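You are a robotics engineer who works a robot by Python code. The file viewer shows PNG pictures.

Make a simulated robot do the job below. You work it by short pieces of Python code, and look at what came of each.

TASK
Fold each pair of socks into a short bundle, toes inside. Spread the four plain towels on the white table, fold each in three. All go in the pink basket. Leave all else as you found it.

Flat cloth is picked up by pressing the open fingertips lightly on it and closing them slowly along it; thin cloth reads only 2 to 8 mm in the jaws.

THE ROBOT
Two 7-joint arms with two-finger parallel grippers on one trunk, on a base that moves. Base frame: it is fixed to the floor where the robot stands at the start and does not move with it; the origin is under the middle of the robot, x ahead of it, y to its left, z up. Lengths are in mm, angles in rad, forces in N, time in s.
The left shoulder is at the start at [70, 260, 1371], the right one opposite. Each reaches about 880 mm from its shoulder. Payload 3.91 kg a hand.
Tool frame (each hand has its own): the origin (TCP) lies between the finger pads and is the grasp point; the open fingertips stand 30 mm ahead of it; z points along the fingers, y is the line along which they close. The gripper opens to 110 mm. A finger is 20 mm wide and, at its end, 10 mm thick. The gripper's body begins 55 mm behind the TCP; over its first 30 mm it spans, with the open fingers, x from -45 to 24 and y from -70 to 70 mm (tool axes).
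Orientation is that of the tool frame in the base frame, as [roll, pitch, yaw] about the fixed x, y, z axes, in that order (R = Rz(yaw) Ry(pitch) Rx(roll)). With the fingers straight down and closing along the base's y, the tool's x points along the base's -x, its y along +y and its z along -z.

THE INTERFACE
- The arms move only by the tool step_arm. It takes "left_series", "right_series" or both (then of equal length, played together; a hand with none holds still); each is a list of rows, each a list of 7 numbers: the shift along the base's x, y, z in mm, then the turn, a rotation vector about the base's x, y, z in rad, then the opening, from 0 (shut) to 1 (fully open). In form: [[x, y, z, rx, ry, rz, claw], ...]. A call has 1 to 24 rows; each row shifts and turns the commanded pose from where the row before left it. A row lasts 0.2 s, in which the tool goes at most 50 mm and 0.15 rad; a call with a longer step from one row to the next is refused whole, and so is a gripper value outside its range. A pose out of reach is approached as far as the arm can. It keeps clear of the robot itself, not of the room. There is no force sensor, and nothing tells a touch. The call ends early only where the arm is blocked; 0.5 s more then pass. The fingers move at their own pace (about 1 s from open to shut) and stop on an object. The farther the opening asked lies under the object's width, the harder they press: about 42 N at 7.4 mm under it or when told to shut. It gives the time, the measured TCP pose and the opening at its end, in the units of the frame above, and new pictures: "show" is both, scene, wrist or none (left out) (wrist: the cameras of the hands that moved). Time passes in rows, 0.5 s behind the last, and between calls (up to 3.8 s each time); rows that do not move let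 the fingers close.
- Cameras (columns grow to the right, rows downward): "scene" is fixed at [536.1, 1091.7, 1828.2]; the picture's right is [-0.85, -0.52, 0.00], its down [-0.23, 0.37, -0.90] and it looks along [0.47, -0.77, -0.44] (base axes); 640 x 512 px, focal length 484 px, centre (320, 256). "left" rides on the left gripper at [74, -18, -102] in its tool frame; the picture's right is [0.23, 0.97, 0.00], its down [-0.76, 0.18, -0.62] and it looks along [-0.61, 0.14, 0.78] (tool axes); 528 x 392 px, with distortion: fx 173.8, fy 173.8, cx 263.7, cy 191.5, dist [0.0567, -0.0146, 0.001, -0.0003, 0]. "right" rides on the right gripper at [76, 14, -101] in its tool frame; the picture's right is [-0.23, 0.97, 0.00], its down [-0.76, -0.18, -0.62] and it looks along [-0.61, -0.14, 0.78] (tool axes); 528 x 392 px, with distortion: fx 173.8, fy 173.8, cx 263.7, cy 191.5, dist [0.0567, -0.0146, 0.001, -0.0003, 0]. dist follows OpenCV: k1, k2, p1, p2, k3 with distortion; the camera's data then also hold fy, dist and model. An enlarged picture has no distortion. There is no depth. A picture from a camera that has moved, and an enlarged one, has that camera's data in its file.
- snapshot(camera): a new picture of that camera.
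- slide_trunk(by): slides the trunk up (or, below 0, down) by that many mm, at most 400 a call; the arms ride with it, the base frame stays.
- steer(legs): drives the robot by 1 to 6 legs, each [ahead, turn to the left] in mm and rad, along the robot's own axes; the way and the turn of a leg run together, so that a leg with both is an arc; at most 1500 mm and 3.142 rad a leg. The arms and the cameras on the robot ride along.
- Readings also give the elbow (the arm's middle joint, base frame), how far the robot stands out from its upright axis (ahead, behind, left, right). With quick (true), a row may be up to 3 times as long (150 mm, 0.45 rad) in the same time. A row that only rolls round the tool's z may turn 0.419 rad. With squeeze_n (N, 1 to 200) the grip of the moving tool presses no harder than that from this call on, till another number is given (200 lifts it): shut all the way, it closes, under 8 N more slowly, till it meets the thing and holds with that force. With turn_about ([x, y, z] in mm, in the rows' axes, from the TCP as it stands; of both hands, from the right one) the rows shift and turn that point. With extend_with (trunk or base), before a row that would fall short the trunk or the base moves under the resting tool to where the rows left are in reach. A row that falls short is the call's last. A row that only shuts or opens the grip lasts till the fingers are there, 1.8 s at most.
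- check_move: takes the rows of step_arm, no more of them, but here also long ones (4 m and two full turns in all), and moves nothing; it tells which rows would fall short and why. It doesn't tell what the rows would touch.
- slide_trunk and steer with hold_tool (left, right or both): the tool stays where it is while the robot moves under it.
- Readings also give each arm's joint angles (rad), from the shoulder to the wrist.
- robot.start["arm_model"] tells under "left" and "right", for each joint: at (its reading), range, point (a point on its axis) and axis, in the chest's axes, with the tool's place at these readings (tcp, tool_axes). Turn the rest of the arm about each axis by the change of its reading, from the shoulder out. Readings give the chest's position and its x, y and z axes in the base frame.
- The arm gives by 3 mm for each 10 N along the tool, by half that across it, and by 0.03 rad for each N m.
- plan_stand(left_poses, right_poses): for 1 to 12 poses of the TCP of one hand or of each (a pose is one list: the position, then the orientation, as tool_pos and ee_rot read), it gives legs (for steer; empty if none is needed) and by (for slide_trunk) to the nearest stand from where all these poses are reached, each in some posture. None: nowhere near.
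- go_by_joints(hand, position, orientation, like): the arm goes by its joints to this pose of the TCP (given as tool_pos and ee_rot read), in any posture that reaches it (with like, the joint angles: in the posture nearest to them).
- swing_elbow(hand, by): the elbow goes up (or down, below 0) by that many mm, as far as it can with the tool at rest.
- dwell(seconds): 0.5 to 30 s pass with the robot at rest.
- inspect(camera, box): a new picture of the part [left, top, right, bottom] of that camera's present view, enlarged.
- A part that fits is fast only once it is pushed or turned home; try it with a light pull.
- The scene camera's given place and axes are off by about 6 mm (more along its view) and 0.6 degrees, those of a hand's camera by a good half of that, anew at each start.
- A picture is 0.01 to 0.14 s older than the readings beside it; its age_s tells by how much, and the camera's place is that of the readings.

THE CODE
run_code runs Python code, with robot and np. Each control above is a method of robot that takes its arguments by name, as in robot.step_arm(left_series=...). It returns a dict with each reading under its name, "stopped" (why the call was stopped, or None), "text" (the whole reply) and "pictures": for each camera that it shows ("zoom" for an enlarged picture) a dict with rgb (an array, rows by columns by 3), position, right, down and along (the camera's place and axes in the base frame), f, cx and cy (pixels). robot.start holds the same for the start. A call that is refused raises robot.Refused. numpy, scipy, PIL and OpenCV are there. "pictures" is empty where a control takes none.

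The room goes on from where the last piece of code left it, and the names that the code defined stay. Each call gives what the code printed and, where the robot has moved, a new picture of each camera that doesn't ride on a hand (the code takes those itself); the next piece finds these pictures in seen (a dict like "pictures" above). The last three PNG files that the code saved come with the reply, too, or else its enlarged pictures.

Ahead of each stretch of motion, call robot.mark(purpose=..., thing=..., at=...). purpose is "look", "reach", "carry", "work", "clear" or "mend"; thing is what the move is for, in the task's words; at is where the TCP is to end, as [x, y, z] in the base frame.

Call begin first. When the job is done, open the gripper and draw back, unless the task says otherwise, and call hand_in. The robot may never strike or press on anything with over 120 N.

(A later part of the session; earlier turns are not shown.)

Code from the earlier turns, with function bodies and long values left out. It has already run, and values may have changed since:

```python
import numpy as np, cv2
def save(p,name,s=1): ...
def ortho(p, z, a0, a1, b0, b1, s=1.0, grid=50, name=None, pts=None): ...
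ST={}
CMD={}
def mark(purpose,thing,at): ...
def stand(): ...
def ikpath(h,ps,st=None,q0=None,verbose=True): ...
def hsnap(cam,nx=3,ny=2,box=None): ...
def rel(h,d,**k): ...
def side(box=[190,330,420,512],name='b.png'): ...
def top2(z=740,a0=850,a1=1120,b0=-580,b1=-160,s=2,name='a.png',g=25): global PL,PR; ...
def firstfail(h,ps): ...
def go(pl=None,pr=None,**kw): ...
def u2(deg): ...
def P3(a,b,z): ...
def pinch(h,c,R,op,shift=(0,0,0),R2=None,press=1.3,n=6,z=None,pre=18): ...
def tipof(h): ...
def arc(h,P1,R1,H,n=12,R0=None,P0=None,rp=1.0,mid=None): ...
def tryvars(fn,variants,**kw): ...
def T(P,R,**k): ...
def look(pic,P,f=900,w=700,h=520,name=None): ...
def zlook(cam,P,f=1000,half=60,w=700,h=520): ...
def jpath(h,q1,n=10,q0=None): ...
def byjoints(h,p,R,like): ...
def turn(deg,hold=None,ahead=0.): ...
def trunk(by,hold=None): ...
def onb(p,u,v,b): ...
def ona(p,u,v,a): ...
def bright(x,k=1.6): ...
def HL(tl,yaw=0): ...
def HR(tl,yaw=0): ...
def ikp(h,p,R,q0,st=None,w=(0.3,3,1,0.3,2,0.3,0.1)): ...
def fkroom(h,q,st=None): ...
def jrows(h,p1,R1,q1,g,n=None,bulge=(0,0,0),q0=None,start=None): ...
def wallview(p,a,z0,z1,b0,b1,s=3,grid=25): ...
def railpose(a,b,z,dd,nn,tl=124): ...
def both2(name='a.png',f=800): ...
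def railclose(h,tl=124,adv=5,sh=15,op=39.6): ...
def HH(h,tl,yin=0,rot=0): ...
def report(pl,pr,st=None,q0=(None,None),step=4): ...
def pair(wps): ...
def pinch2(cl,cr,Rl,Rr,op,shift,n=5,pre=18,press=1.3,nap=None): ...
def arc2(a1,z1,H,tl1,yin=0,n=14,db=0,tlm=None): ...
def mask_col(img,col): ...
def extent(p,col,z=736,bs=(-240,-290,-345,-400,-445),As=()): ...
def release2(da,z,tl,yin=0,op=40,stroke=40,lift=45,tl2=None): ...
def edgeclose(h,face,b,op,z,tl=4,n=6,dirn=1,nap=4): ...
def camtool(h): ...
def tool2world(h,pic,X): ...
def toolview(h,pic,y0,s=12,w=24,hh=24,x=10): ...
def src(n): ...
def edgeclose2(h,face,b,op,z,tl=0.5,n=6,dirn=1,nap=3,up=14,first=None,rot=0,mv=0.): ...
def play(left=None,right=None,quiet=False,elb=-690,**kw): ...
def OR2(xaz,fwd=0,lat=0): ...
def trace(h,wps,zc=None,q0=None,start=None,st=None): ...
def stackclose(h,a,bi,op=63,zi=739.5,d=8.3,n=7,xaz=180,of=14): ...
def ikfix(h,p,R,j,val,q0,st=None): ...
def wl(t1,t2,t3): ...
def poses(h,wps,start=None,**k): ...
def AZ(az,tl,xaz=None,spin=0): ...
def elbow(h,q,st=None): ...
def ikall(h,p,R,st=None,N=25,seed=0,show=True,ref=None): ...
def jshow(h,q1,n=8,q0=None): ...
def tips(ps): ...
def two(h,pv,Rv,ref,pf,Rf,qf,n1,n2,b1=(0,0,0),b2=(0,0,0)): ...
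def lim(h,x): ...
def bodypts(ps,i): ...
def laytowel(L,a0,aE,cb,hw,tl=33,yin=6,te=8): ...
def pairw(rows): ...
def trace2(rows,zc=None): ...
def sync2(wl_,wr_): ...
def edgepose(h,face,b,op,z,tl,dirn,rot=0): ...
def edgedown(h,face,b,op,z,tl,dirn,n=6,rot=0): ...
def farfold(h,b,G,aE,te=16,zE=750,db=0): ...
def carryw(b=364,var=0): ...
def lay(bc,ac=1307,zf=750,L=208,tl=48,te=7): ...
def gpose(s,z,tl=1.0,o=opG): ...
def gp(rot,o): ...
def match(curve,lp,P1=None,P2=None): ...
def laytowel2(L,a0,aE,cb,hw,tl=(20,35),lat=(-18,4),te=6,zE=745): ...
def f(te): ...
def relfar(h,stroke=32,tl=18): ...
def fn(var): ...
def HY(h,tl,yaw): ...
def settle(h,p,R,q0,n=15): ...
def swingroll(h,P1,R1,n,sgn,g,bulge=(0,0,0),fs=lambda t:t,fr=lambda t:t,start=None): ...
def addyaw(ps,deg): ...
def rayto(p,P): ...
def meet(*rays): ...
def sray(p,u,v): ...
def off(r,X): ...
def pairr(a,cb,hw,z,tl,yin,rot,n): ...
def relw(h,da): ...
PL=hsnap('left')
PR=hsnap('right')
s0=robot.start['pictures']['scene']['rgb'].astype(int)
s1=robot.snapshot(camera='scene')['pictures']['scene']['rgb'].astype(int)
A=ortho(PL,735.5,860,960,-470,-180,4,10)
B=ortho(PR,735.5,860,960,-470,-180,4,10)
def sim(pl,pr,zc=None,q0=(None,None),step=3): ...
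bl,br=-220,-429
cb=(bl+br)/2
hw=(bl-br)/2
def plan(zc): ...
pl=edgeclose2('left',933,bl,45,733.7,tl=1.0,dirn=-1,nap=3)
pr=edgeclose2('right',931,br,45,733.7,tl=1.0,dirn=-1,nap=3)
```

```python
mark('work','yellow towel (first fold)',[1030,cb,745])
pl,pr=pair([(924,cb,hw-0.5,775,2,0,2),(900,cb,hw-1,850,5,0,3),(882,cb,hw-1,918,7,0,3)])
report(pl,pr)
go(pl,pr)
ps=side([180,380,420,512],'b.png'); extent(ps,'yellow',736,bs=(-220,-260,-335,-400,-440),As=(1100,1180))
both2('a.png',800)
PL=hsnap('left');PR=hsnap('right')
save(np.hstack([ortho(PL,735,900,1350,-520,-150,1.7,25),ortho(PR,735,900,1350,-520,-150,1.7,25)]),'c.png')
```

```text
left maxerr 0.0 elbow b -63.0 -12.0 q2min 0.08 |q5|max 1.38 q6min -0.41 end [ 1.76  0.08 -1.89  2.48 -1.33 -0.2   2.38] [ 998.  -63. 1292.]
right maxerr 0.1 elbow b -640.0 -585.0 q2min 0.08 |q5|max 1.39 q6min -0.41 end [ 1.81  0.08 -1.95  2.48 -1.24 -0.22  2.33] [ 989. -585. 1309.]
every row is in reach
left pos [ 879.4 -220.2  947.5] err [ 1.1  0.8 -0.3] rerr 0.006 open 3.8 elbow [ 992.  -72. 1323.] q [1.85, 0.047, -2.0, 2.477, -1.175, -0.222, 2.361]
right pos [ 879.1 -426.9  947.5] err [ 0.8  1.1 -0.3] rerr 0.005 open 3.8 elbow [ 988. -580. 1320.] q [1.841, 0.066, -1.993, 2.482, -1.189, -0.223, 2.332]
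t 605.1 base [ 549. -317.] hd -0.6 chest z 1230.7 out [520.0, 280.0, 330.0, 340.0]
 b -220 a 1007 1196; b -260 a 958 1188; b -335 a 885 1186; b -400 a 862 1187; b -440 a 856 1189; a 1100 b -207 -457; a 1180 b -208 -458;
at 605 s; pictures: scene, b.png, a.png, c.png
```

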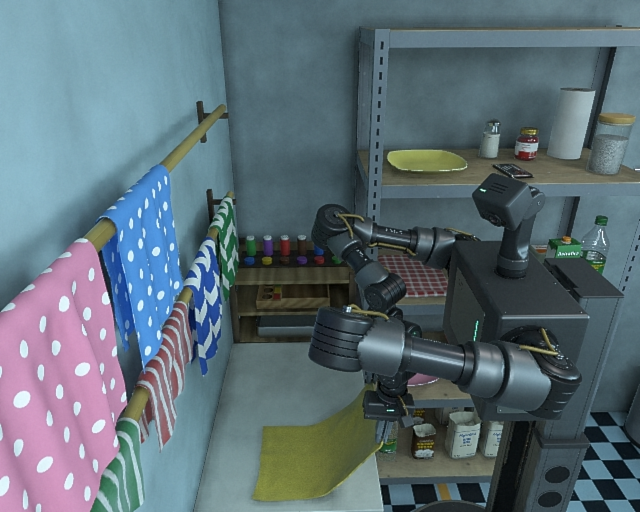

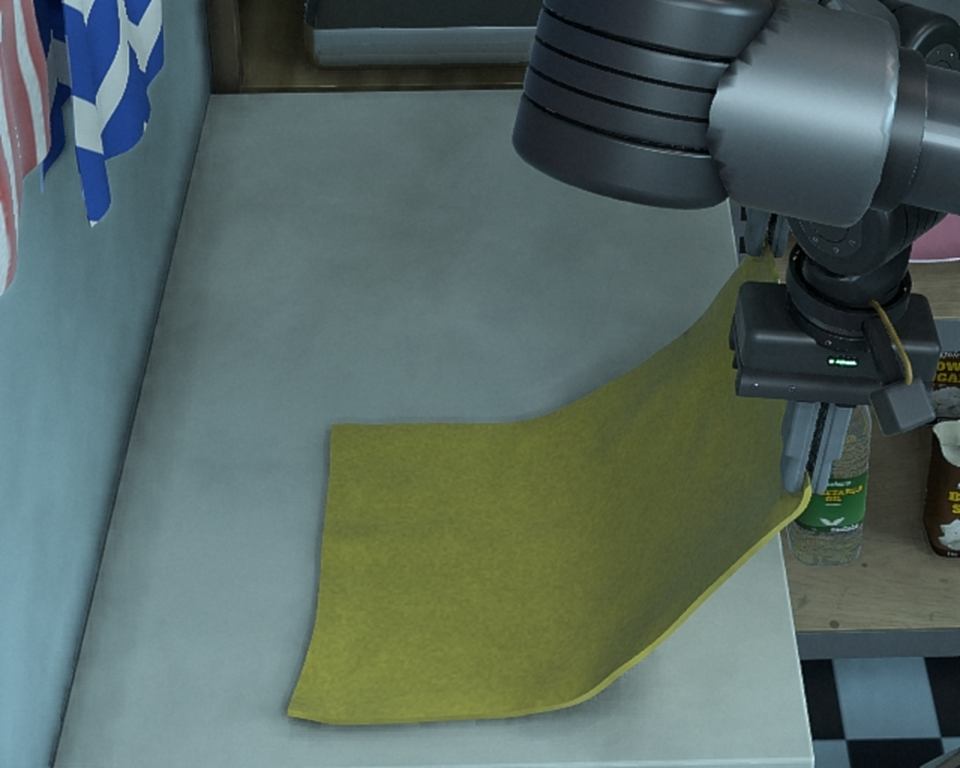

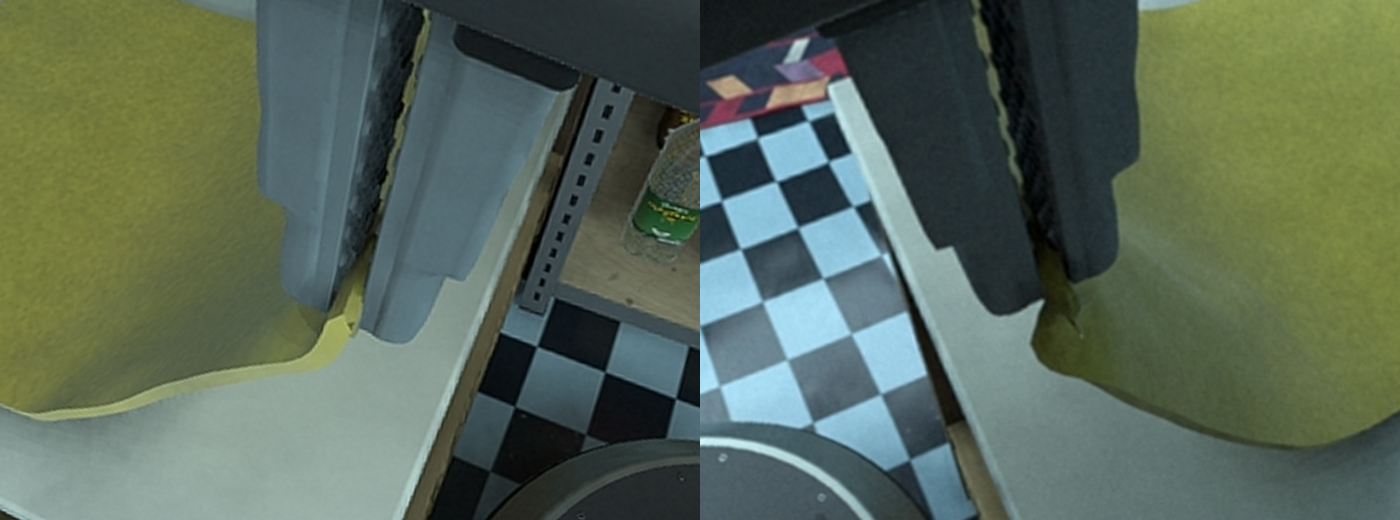

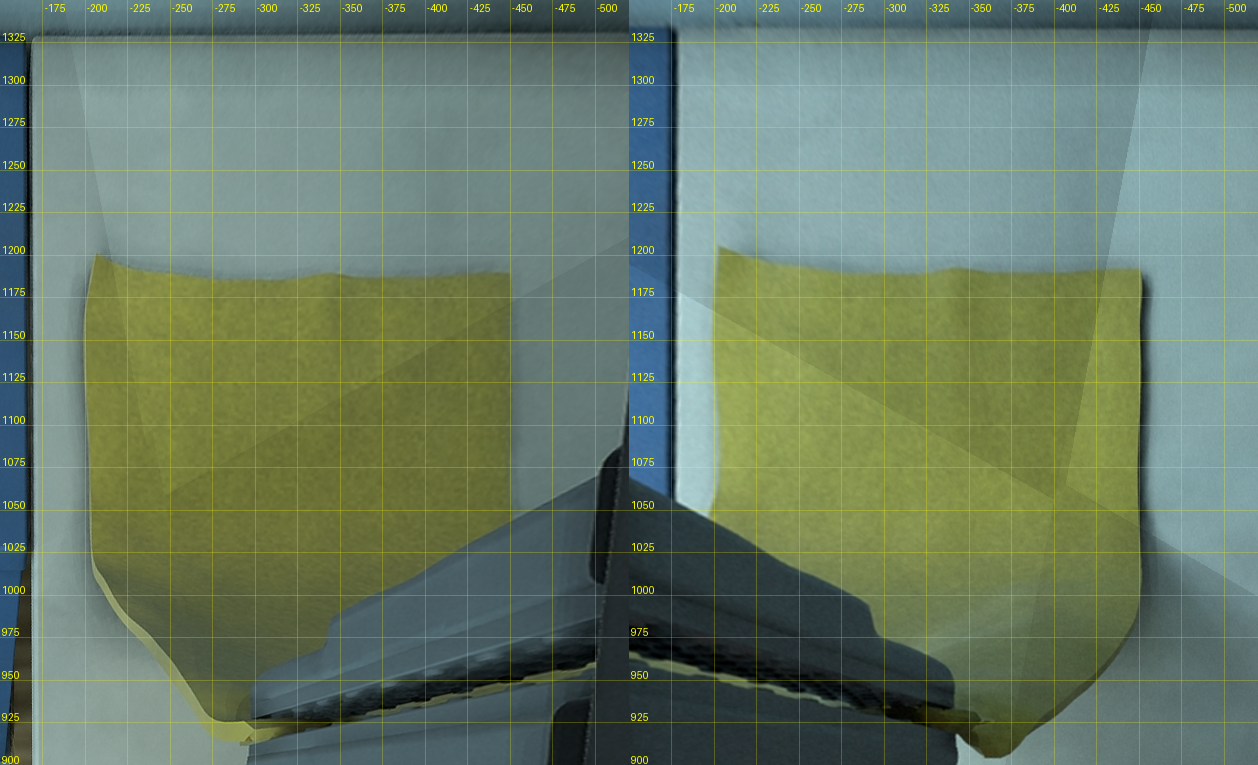

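```python
cb=-325.5; hw=104
pl,pr=pair([(889,cb,hw,885,5,0,2),(906,cb,hw,862,3,0,1),(945,cb,hw,848,0,0,2),(988,cb,hw,815,-4,0,2),(1012,cb,hw,775,-7,0,2),(1018,cb,hw,746,-8,0,2)])
report(pl,pr)
go(pl,pr)
ps=side([200,400,420,512],'b.png')
top2(z=738,a0=860,a1=1230,b0=-500,b1=-160,s=1.8,name='a.png')
both2('c.png',800)
```

```text
left maxerr 0.0 elbow b -71.0 -20.0 q2min 0.05 |q5|max 1.17 q6min -0.26 end [ 1.48  0.12 -2.19  1.52 -0.96  0.08  1.41] [1000.  -41. 1180.]
right maxerr 0.0 elbow b -633.0 -586.0 q2min 0.08 |q5|max 1.19 q6min -0.27 end [ 1.48  0.13 -2.18  1.51 -0.98  0.08  1.38] [ 994. -609. 1178.]
every row is in reach
left pos [1023.7 -221.9  776.7] err [ 1.6 -0.4  1. ] rerr 0.005 open 3.8 elbow [1000.  -38. 1177.] q [1.477, 0.131, -2.166, 1.513, -0.979, 0.073, 1.401]
right pos [1022.1 -427.7  775.5] err [-0.   1.8 -0.2] rerr 0.006 open 3.8 elbow [ 993. -611. 1173.] q [1.464, 0.145, -2.147, 1.511, -1.0, 0.059, 1.367]
t 607.9 base [ 549. -317.] hd -0.6 chest z 1230.2 out [550.0, 280.0, 360.0, 360.0]
at 608 s; pictures: scene, b.png, a.png, c.png
```

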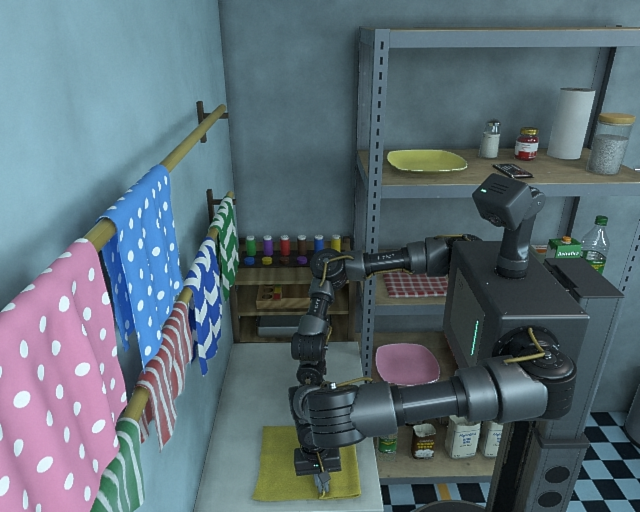

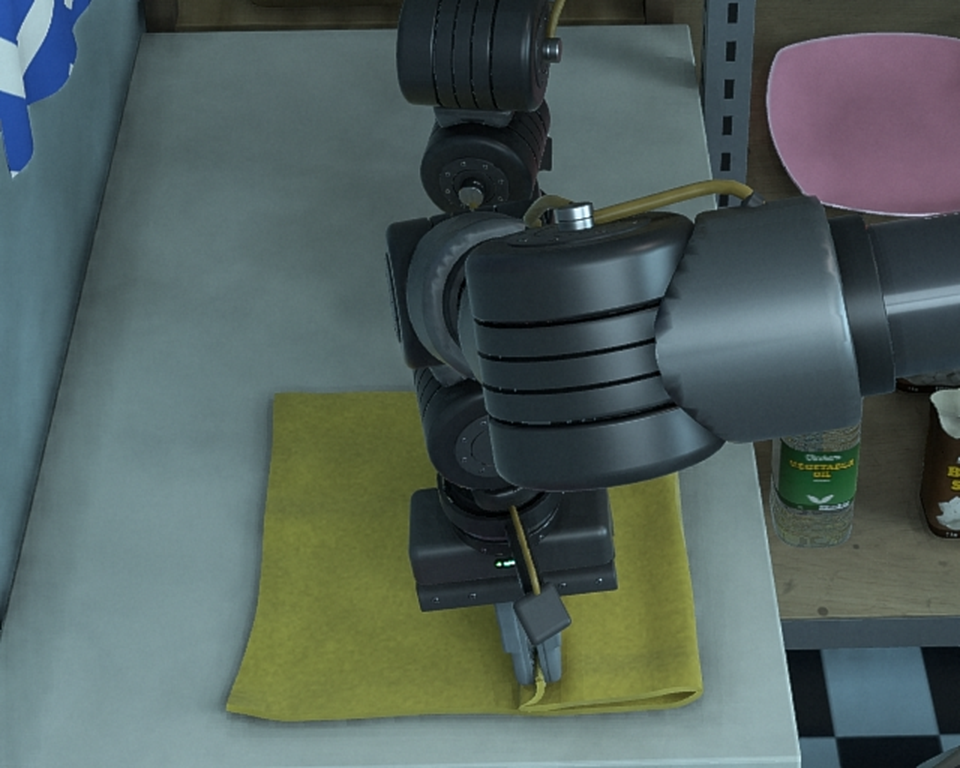

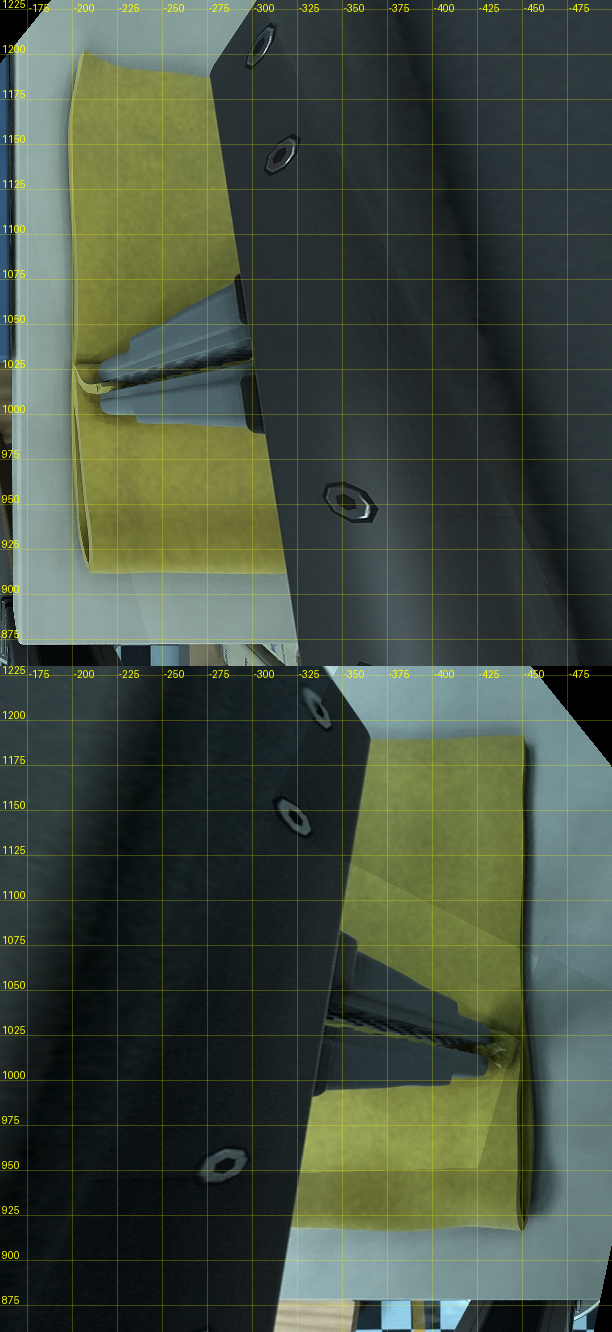

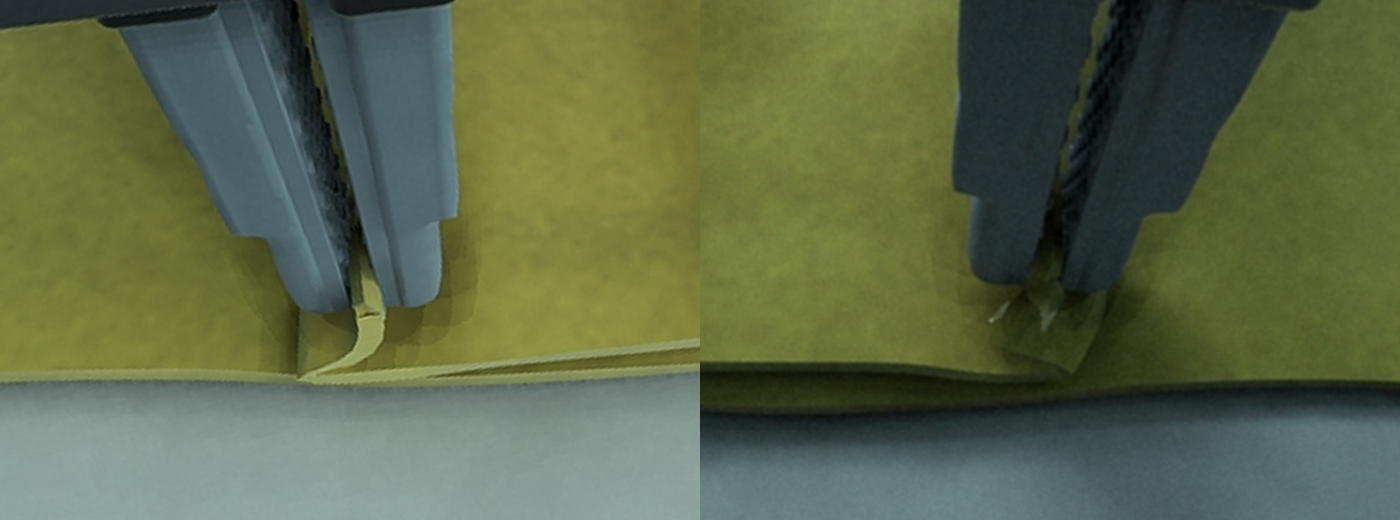

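```python
mark('clear','yellow towel',[1120,cb,795])
pl,pr=pair([(1024,cb,hw,746,-7,0,1,dict(g=.15)),(1034,cb,hw,746,-5,0,2,dict(g=.3)),(1048,cb,hw,746,-3,0,2,dict(g=45/110)),(1066,cb,hw,747,-2,0,2),(1075,cb,hw,770,-2,0,1),(1120,cb,hw,795,-1,0,2)])
report(pl,pr)
go(pl,pr)
ps=side([200,400,420,512],'b.png')
top2(z=737,a0=880,a1=1240,b0=-480,b1=-170,s=2,name='a.png')
```

```text
left maxerr 0.0 elbow b -58.0 -40.0 q2min 0.08 |q5|max 0.99 q6min 0.02 end [ 1.57  0.08 -2.18  1.28 -0.99  0.18  1.26] [1004.  -58. 1214.]
right maxerr 0.0 elbow b -611.0 -591.0 q2min 0.09 |q5|max 1.01 q6min 0.01 end [ 1.56  0.09 -2.16  1.27 -1.01  0.18  1.22] [ 998. -591. 1210.]
every row is in reach
left pos [1122.2 -220.5  823.6] err [ 1.7  1.  -1.4] rerr 0.004 open 44.8 elbow [1004.  -58. 1213.] q [1.574, 0.077, -2.19, 1.272, -0.977, 0.195, 1.257]
right pos [1121.5 -428.5  824.9] err [ 0.9  1.  -0.1] rerr 0.004 open 45.1 elbow [ 999. -590. 1210.] q [1.564, 0.086, -2.162, 1.264, -1.004, 0.183, 1.218]
t 611.2 base [ 549. -317.] hd -0.6 chest z 1230.1 out [630.0, 280.0, 340.0, 350.0]
at 611 s; pictures: scene, b.png, a.png
```

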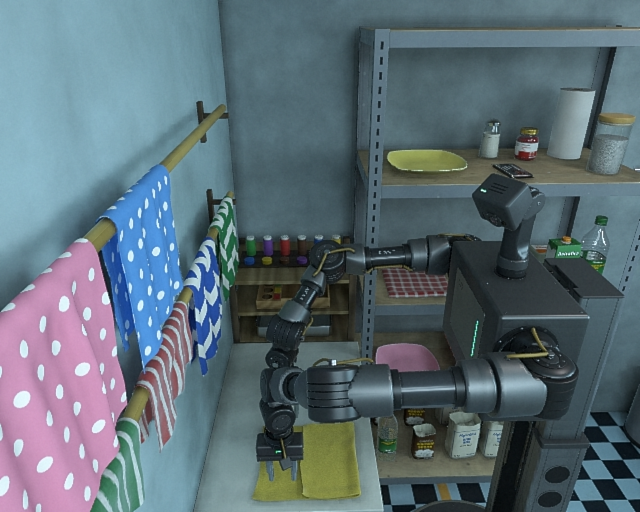

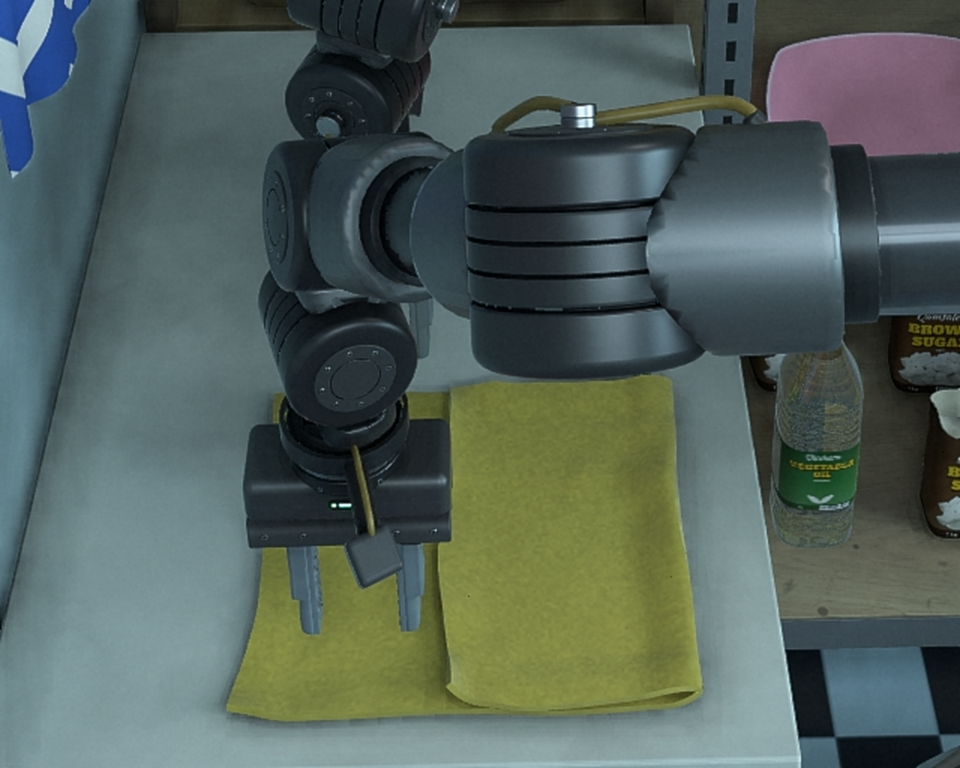

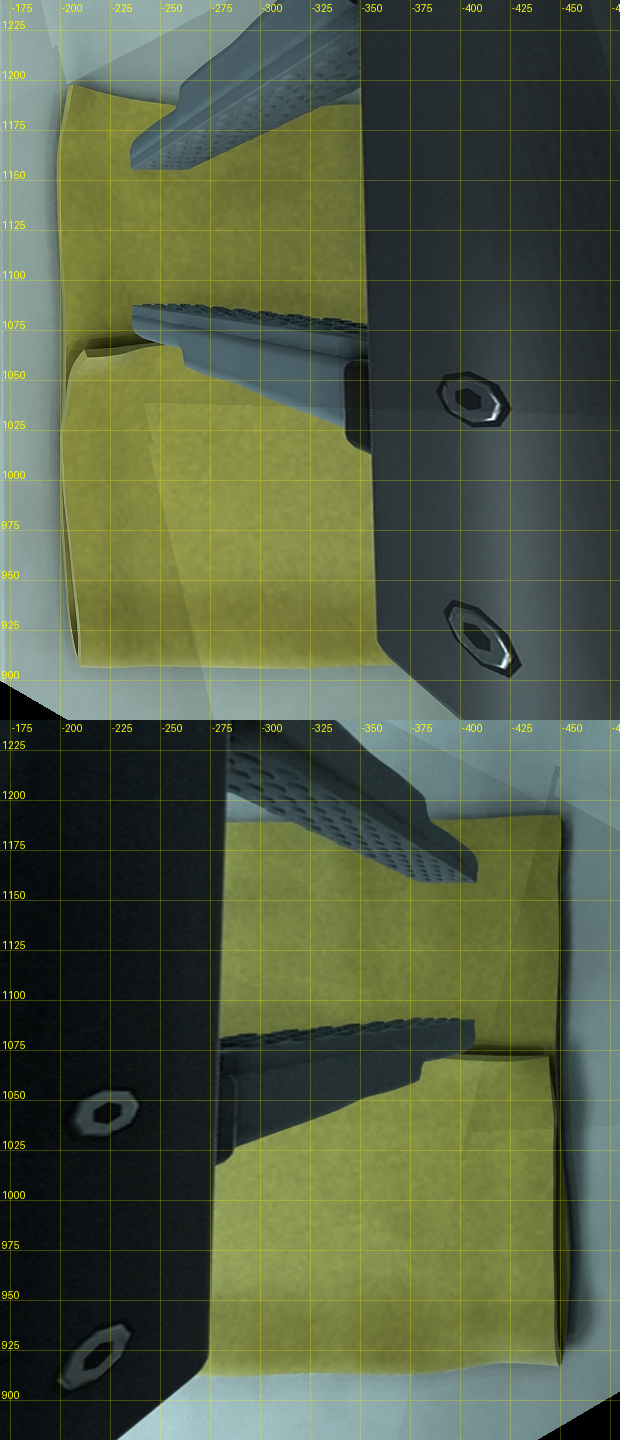

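```python
mark('mend','yellow towel (first flap is too long)',[1040,cb,738])
pl=edgeclose2('left',1039,-223,44,737.4,tl=-0.5,dirn=1,nap=3); pr=edgeclose2('right',1040,-426,44,737.4,tl=-0.5,dirn=1,nap=3)
report(pl,pr)
go(pl,pr)
both2('a.png',800)
ps=side([270,450,380,512],'b.png')
```

```text
left maxerr 0.0 elbow b -52.0 -41.0 q2min 0.1 |q5|max 0.97 q6min -0.06 end [ 1.47  0.12 -2.2   1.53 -0.93 -0.06  1.42] [1000.  -41. 1175.]
right maxerr 0.0 elbow b -609.0 -597.0 q2min 0.1 |q5|max 0.99 q6min -0.07 end [ 1.46  0.13 -2.17  1.51 -0.95 -0.07  1.38] [ 993. -609. 1171.]
every row is in reach
left pos [1043.6 -222.8  767.8] err [2.4 0.2 0.4] rerr 0.006 open 2.6 elbow [ 999.  -38. 1172.] q [1.463, 0.133, -2.171, 1.52, -0.948, -0.072, 1.405]
right pos [1044.2 -423.5  768.8] err [1.9 2.5 1.4] rerr 0.009 open 2.9 elbow [ 994. -608. 1172.] q [1.463, 0.134, -2.166, 1.515, -0.951, -0.073, 1.379]
t 613.9 base [ 549. -317.] hd -0.6 chest z 1230.2 out [550.0, 280.0, 360.0, 360.0]
at 614 s; pictures: scene, a.png, b.png
```

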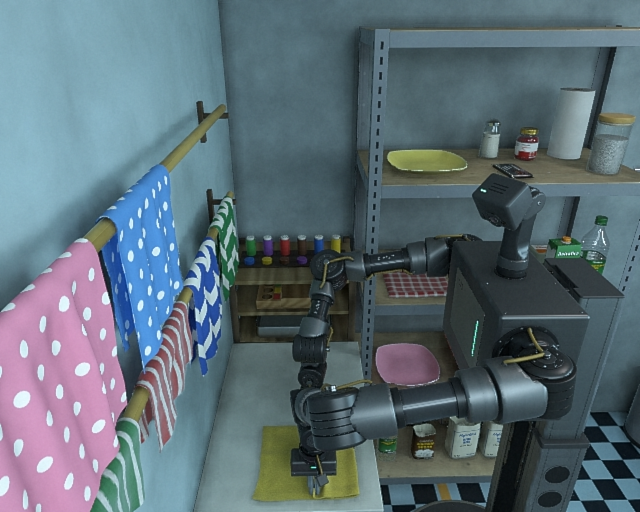

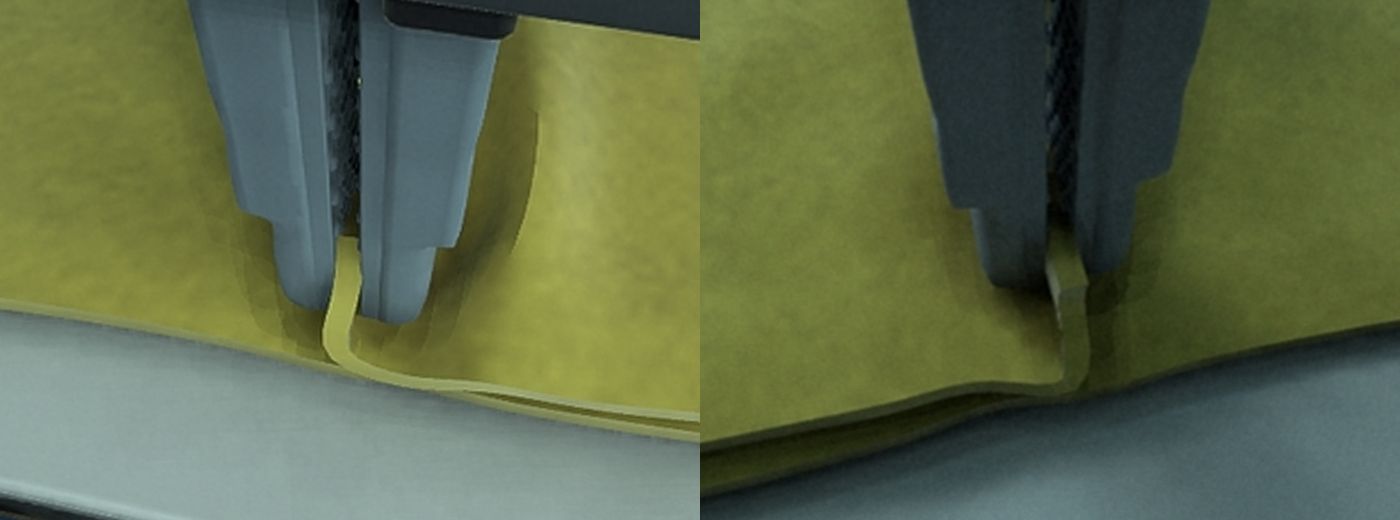

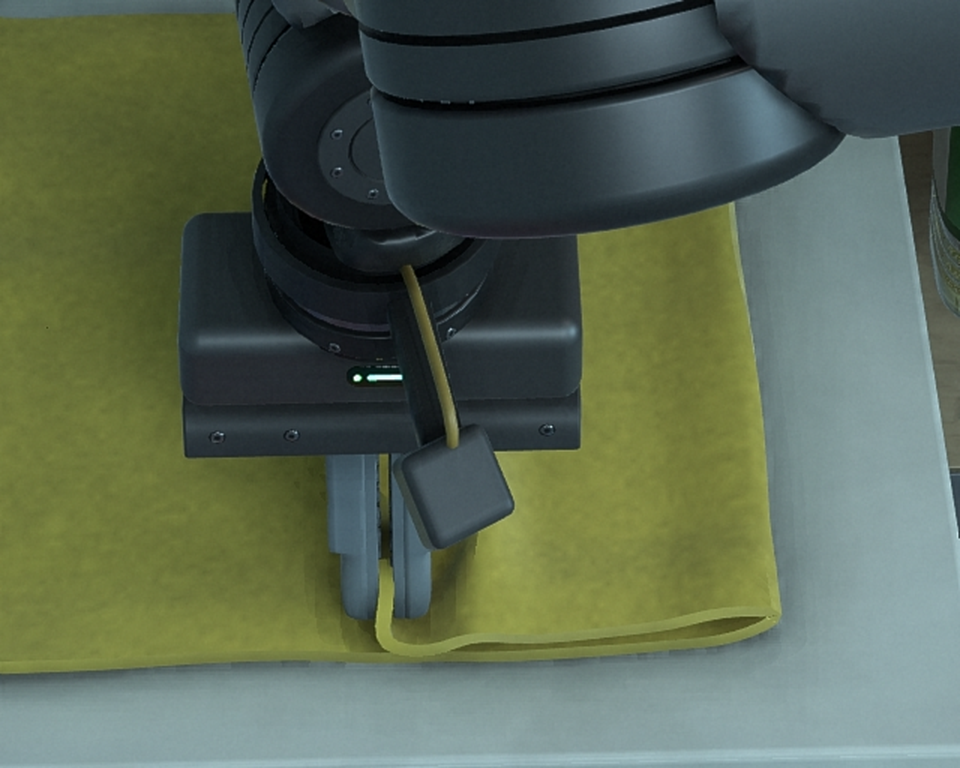

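```python
cb=-325; hw=101.5
pl,pr=pair([(1034,cb,hw,765,-3,0,2),(1002,cb,hw,795,-5,0,2),(1000,cb,hw,772,-7,0,2),(1012,cb,hw,746,-8,0,2)])
go(pl,pr)
ps=side([270,450,380,512],'b.png')
top2(z=740,a0=860,a1=1230,b0=-500,b1=-160,s=1.8,name='a.png')
```

```text
every row is in reach
left pos [1017.1 -223.2  776.3] err [1.  0.3 0.6] rerr 0.009 open 2.6 elbow [ 998.  -34. 1171.] q [1.454, 0.145, -2.129, 1.529, -1.007, 0.04, 1.4]
right pos [1016.9 -424.6  775.5] err [ 0.7  1.9 -0.2] rerr 0.005 open 2.9 elbow [ 993. -609. 1173.] q [1.459, 0.138, -2.147, 1.524, -1.0, 0.049, 1.382]
t 616.0 base [ 549. -317.] hd -0.6 chest z 1231.7 out [550.0, 280.0, 360.0, 360.0]
at 616 s; pictures: scene, b.png, a.png
```

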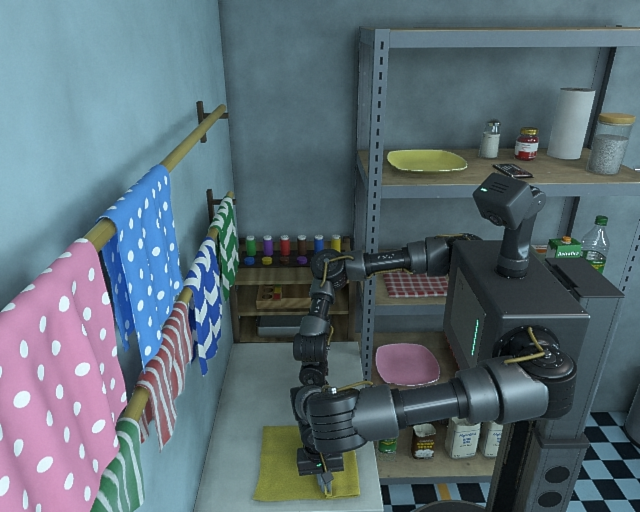

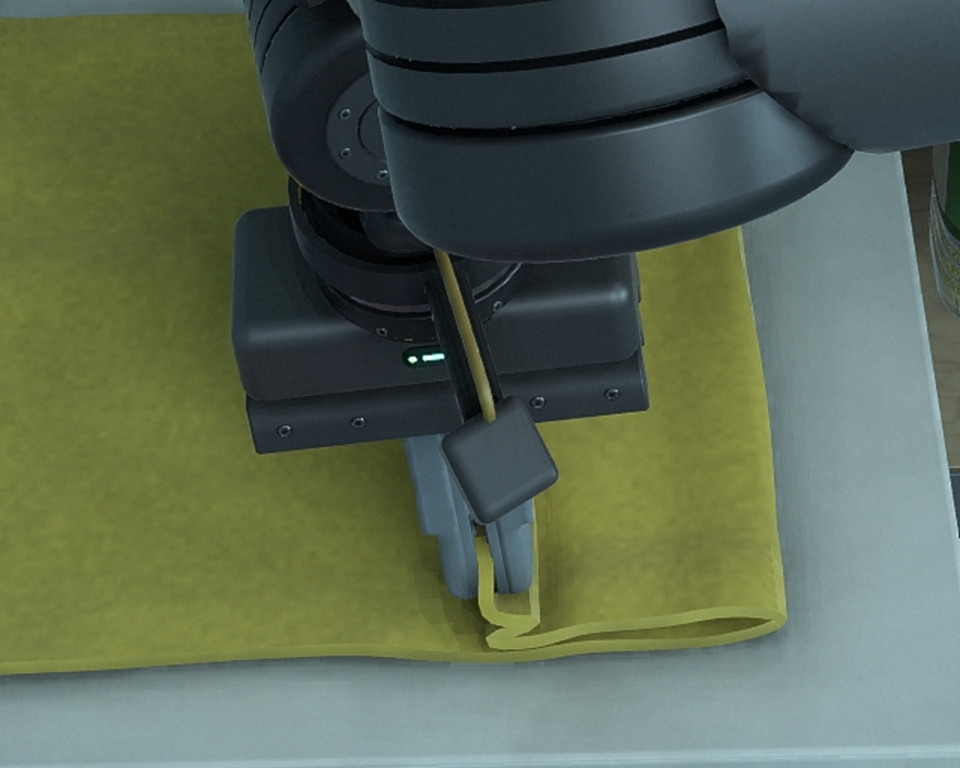

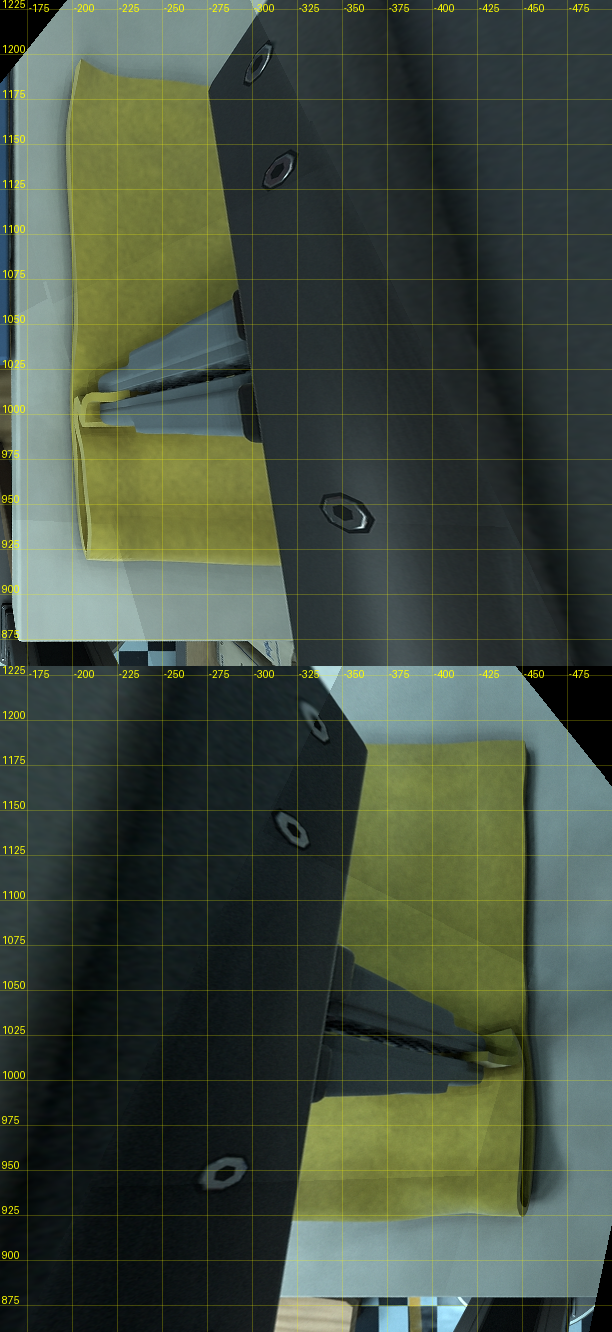

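```python
pl,pr=pair([(1002,cb,hw,785,-5,0,2),(950,cb,hw,835,0,0,2),(905,cb,hw,858,5,0,2),(886,cb,hw,840,6,0,2),(900,cb,hw,836,2,0,1),(936,cb,hw,814,-5,0,2),(975,cb,hw,779,-8,0,2),(1009,cb,hw,747,-8,0,2)])
report(pl,pr)
go(pl,pr)
ps=side([270,450,380,512],'b.png')
top2(z=740,a0=860,a1=1230,b0=-500,b1=-160,s=1.8,name='a.png')
```

```text
left maxerr 0.0 elbow b -71.0 -18.0 q2min 0.05 |q5|max 1.21 q6min -0.4 end [ 1.46  0.14 -2.15  1.54 -0.99  0.05  1.42] [ 999.  -37. 1175.]
right maxerr 0.0 elbow b -630.0 -582.0 q2min 0.07 |q5|max 1.19 q6min -0.4 end [ 1.47  0.14 -2.17  1.54 -0.98  0.06  1.4 ] [ 993. -609. 1177.]
every row is in reach
left pos [1013.8 -223.   776.4] err [ 0.6  0.5 -0.3] rerr 0.006 open 2.6 elbow [ 998.  -34. 1170.] q [1.456, 0.147, -2.126, 1.543, -1.016, 0.035, 1.408]
right pos [1013.5 -425.8  776.6] err [ 0.3  0.7 -0.1] rerr 0.002 open 2.9 elbow [ 993. -611. 1174.] q [1.466, 0.145, -2.145, 1.541, -1.002, 0.051, 1.391]
t 619.7 base [ 549. -317.] hd -0.6 chest z 1230.0 out [550.0, 280.0, 360.0, 360.0]
at 620 s; pictures: scene, b.png, a.png
```

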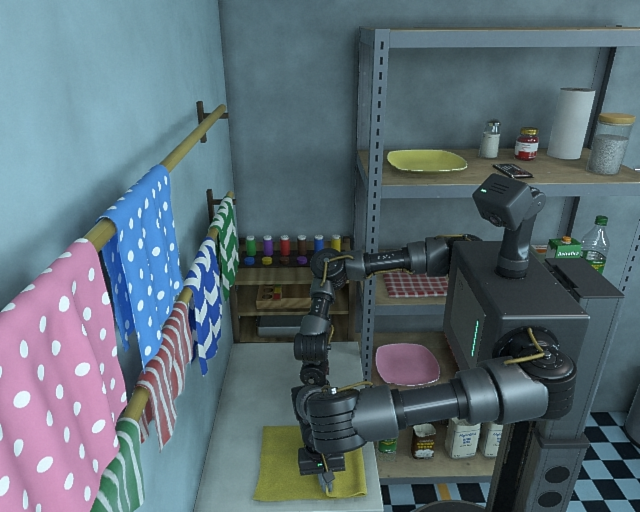

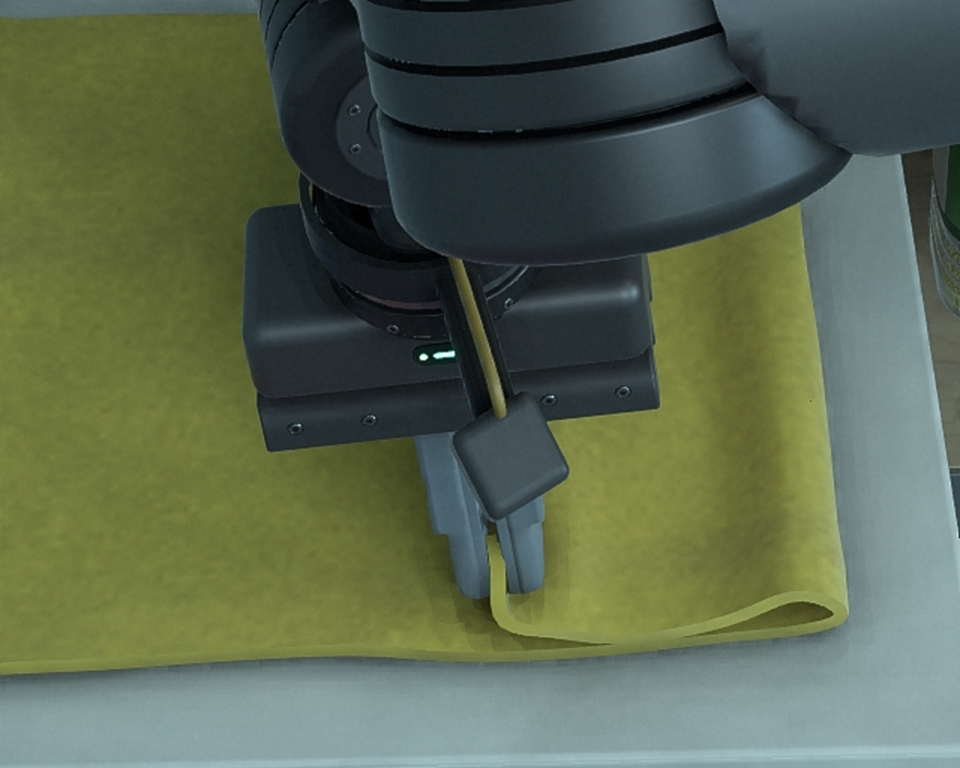

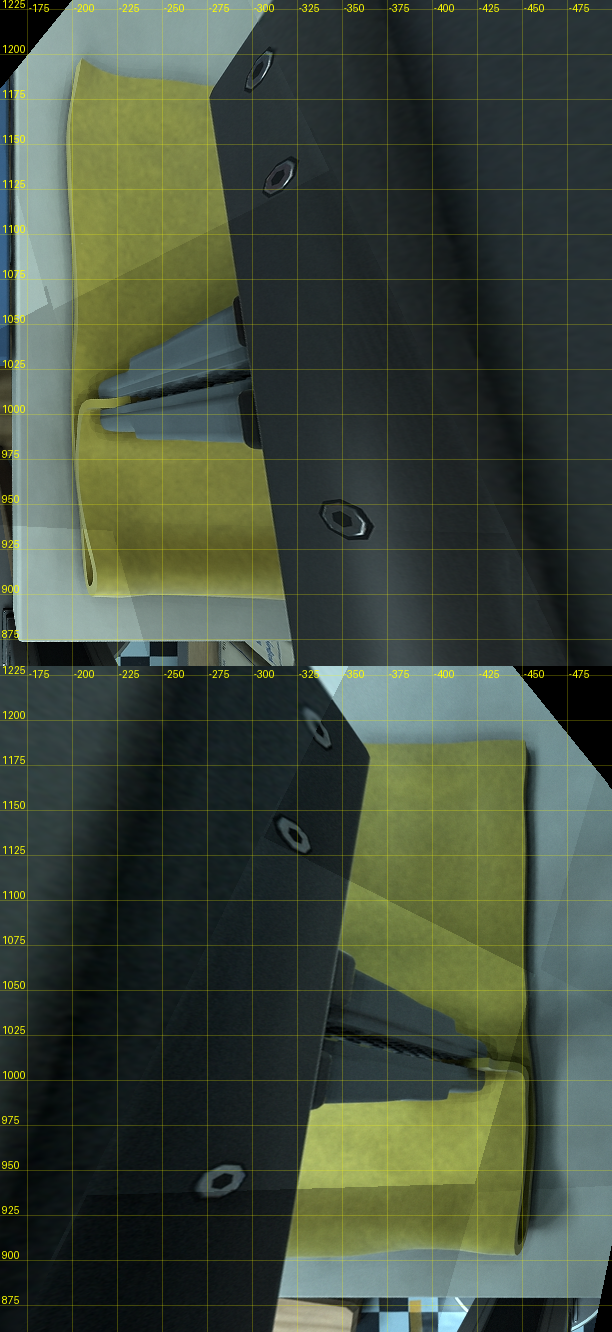

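```python
mark('clear','yellow towel',[1140,cb,785])
pl,pr=pair([(1015,cb,hw,747,-7,0,1,dict(g=.15)),(1025,cb,hw,747,-5,0,2,dict(g=.3)),(1038,cb,hw,747,-3,0,2,dict(g=45/110)),(1052,cb,hw,748,-2,0,1),(1066,cb,hw,772,-2,0,1),(1140,cb,103,785,-1,0,2)])
report(pl,pr)
go(pl,pr)
ps=side([200,400,420,512],'b.png')
top2(z=736,a0=880,a1=1240,b0=-480,b1=-170,s=2,name='a.png')
save(np.vstack([ortho(PL,735.5,1150,1220,-470,-180,4,10),ortho(PR,735.5,1150,1220,-470,-180,4,10)]),'c.png')
```

```text
left maxerr 0.0 elbow b -71.0 -35.0 q2min 0.05 |q5|max 1.01 q6min -0.02 end [ 1.53  0.05 -2.18  1.14 -1.    0.22  1.17] [1002.  -71. 1198.]
right maxerr 0.0 elbow b -611.0 -573.0 q2min 0.04 |q5|max 1.0 q6min -0.01 end [ 1.54  0.04 -2.2   1.13 -0.98  0.24  1.16] [ 997. -573. 1200.]
every row is in reach
left pos [1142.1 -221.5  813.8] err [ 1.6  0.5 -1.2] rerr 0.006 open 44.8 elbow [1002.  -70. 1196.] q [1.527, 0.049, -2.166, 1.127, -1.007, 0.222, 1.157]
right pos [1141.4 -426.4  815. ] err [0.9 1.6 0. ] rerr 0.003 open 44.8 elbow [ 998. -573. 1199.] q [1.536, 0.042, -2.187, 1.129, -0.993, 0.234, 1.152]
t 622.5 base [ 549. -317.] hd -0.6 chest z 1230.3 out [650.0, 280.0, 340.0, 330.0]
at 622 s; pictures: scene, b.png, a.png, c.png
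```

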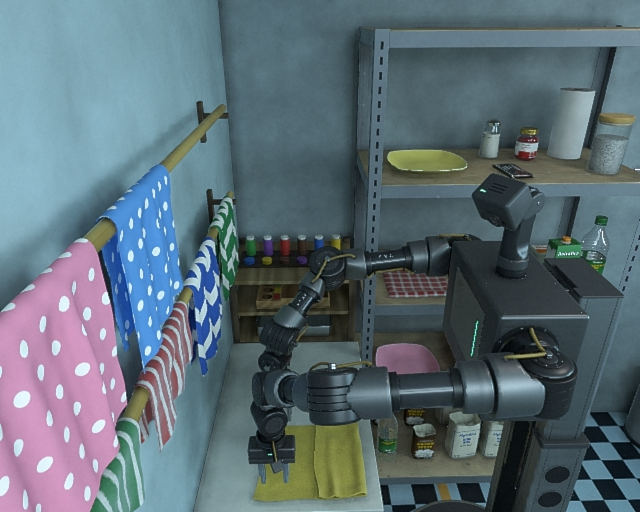

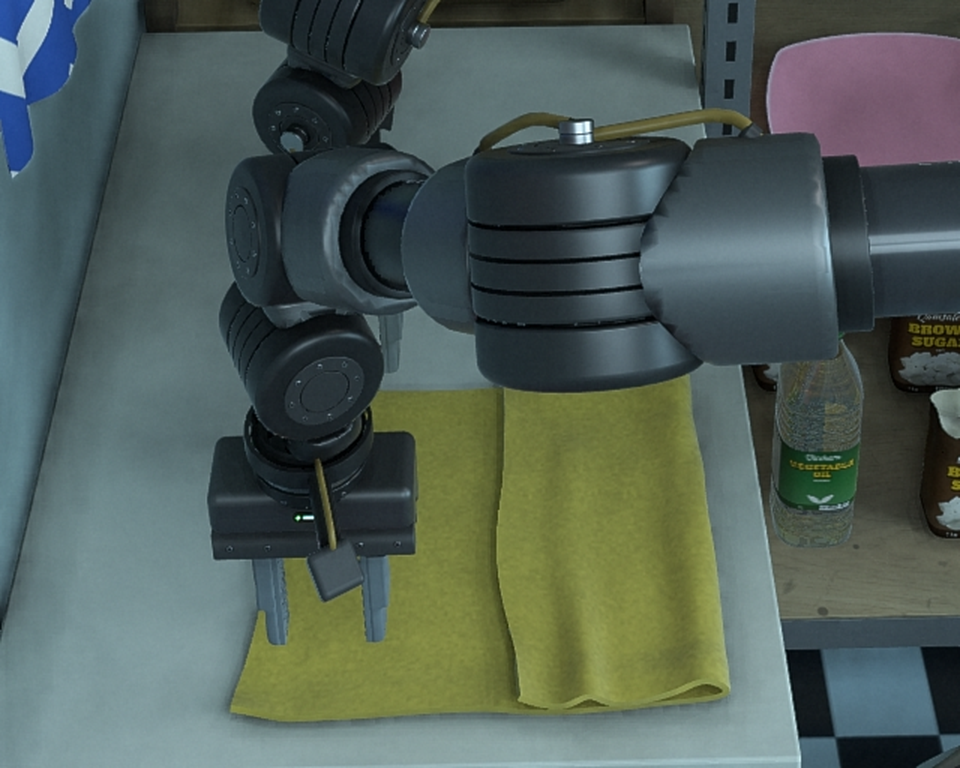

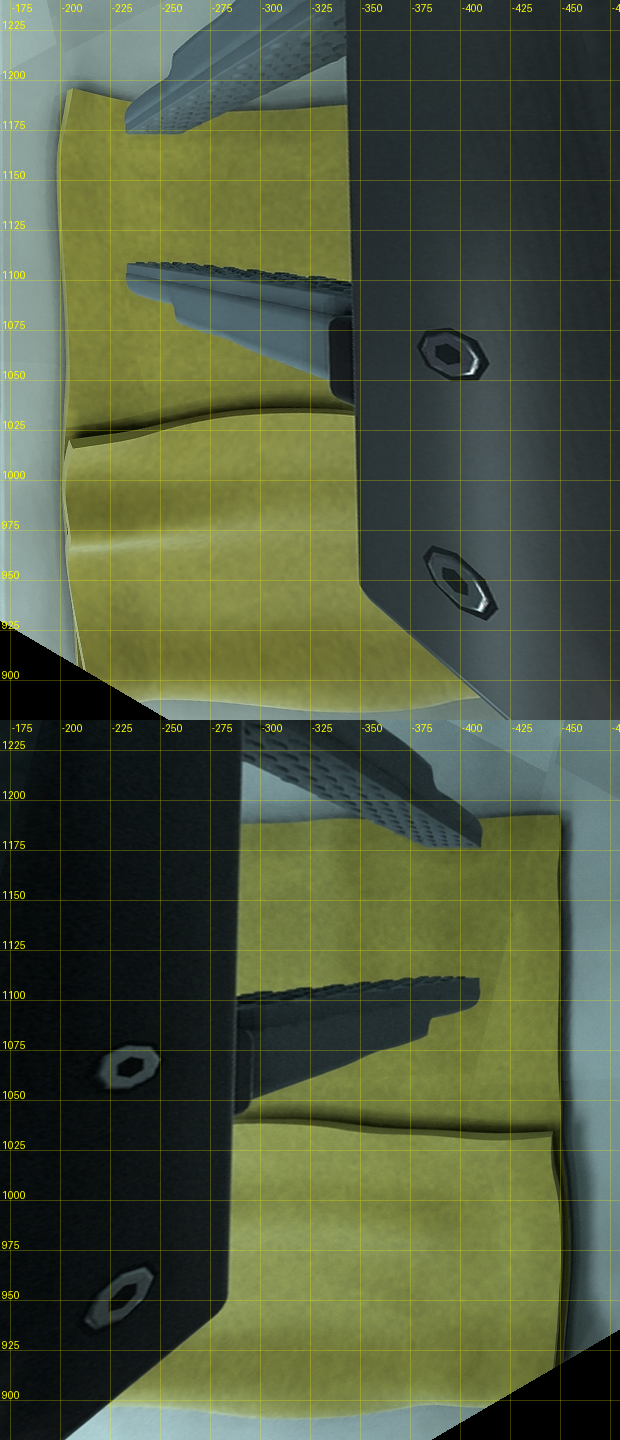

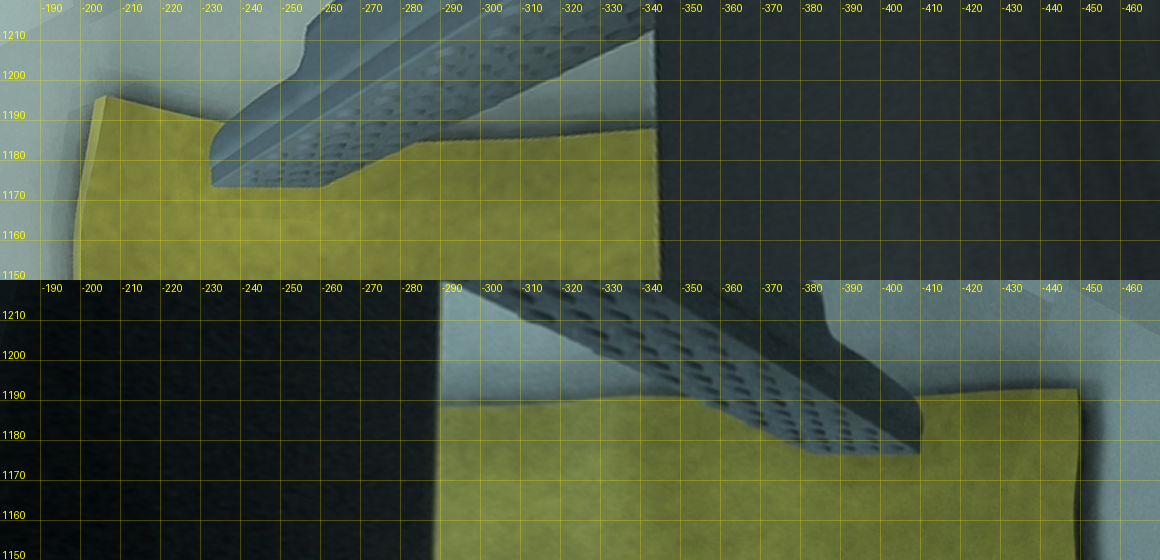

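```python
mark('reach','yellow towel (far hem)',[1162,-326,734])
bl,br=-223,-430
pl=edgeclose2('left',1196-34,bl,45,733.7,tl=-1.0,dirn=1,nap=2); pr=edgeclose2('right',1191-34,br,45,733.7,tl=-1.0,dirn=1,nap=2)
report(pl,pr)
go(pl,pr)
both2('a.png',800)
```

```text
left maxerr 0.0 elbow b -136.0 -94.0 q2min -0.14 |q5|max 0.98 q6min 0.3 end [ 1.41 -0.06 -2.29  0.83 -0.92  0.34  1.07] [ 993. -110. 1152.]
right maxerr 0.0 elbow b -553.0 -517.0 q2min -0.12 |q5|max 0.96 q6min 0.31 end [ 1.42 -0.05 -2.29  0.87 -0.91  0.33  1.06] [ 990. -542. 1154.]
every row is in reach
left pos [1165.7 -221.8  763.9] err [1.2 1.2 0.2] rerr 0.005 open 4.2 elbow [ 990. -107. 1142.] q [1.382, -0.052, -2.183, 0.778, -1.004, 0.279, 0.974]
right pos [1160.6 -428.5  764.3] err [1.1 1.5 0.6] rerr 0.003 open 4.2 elbow [ 987. -543. 1142.] q [1.382, -0.037, -2.161, 0.801, -1.016, 0.258, 0.953]
t 624.9 base [ 549. -317.] hd -0.6 chest z 1230.3 out [670.0, 280.0, 320.0, 330.0]
at 625 s; pictures: scene, a.png
```

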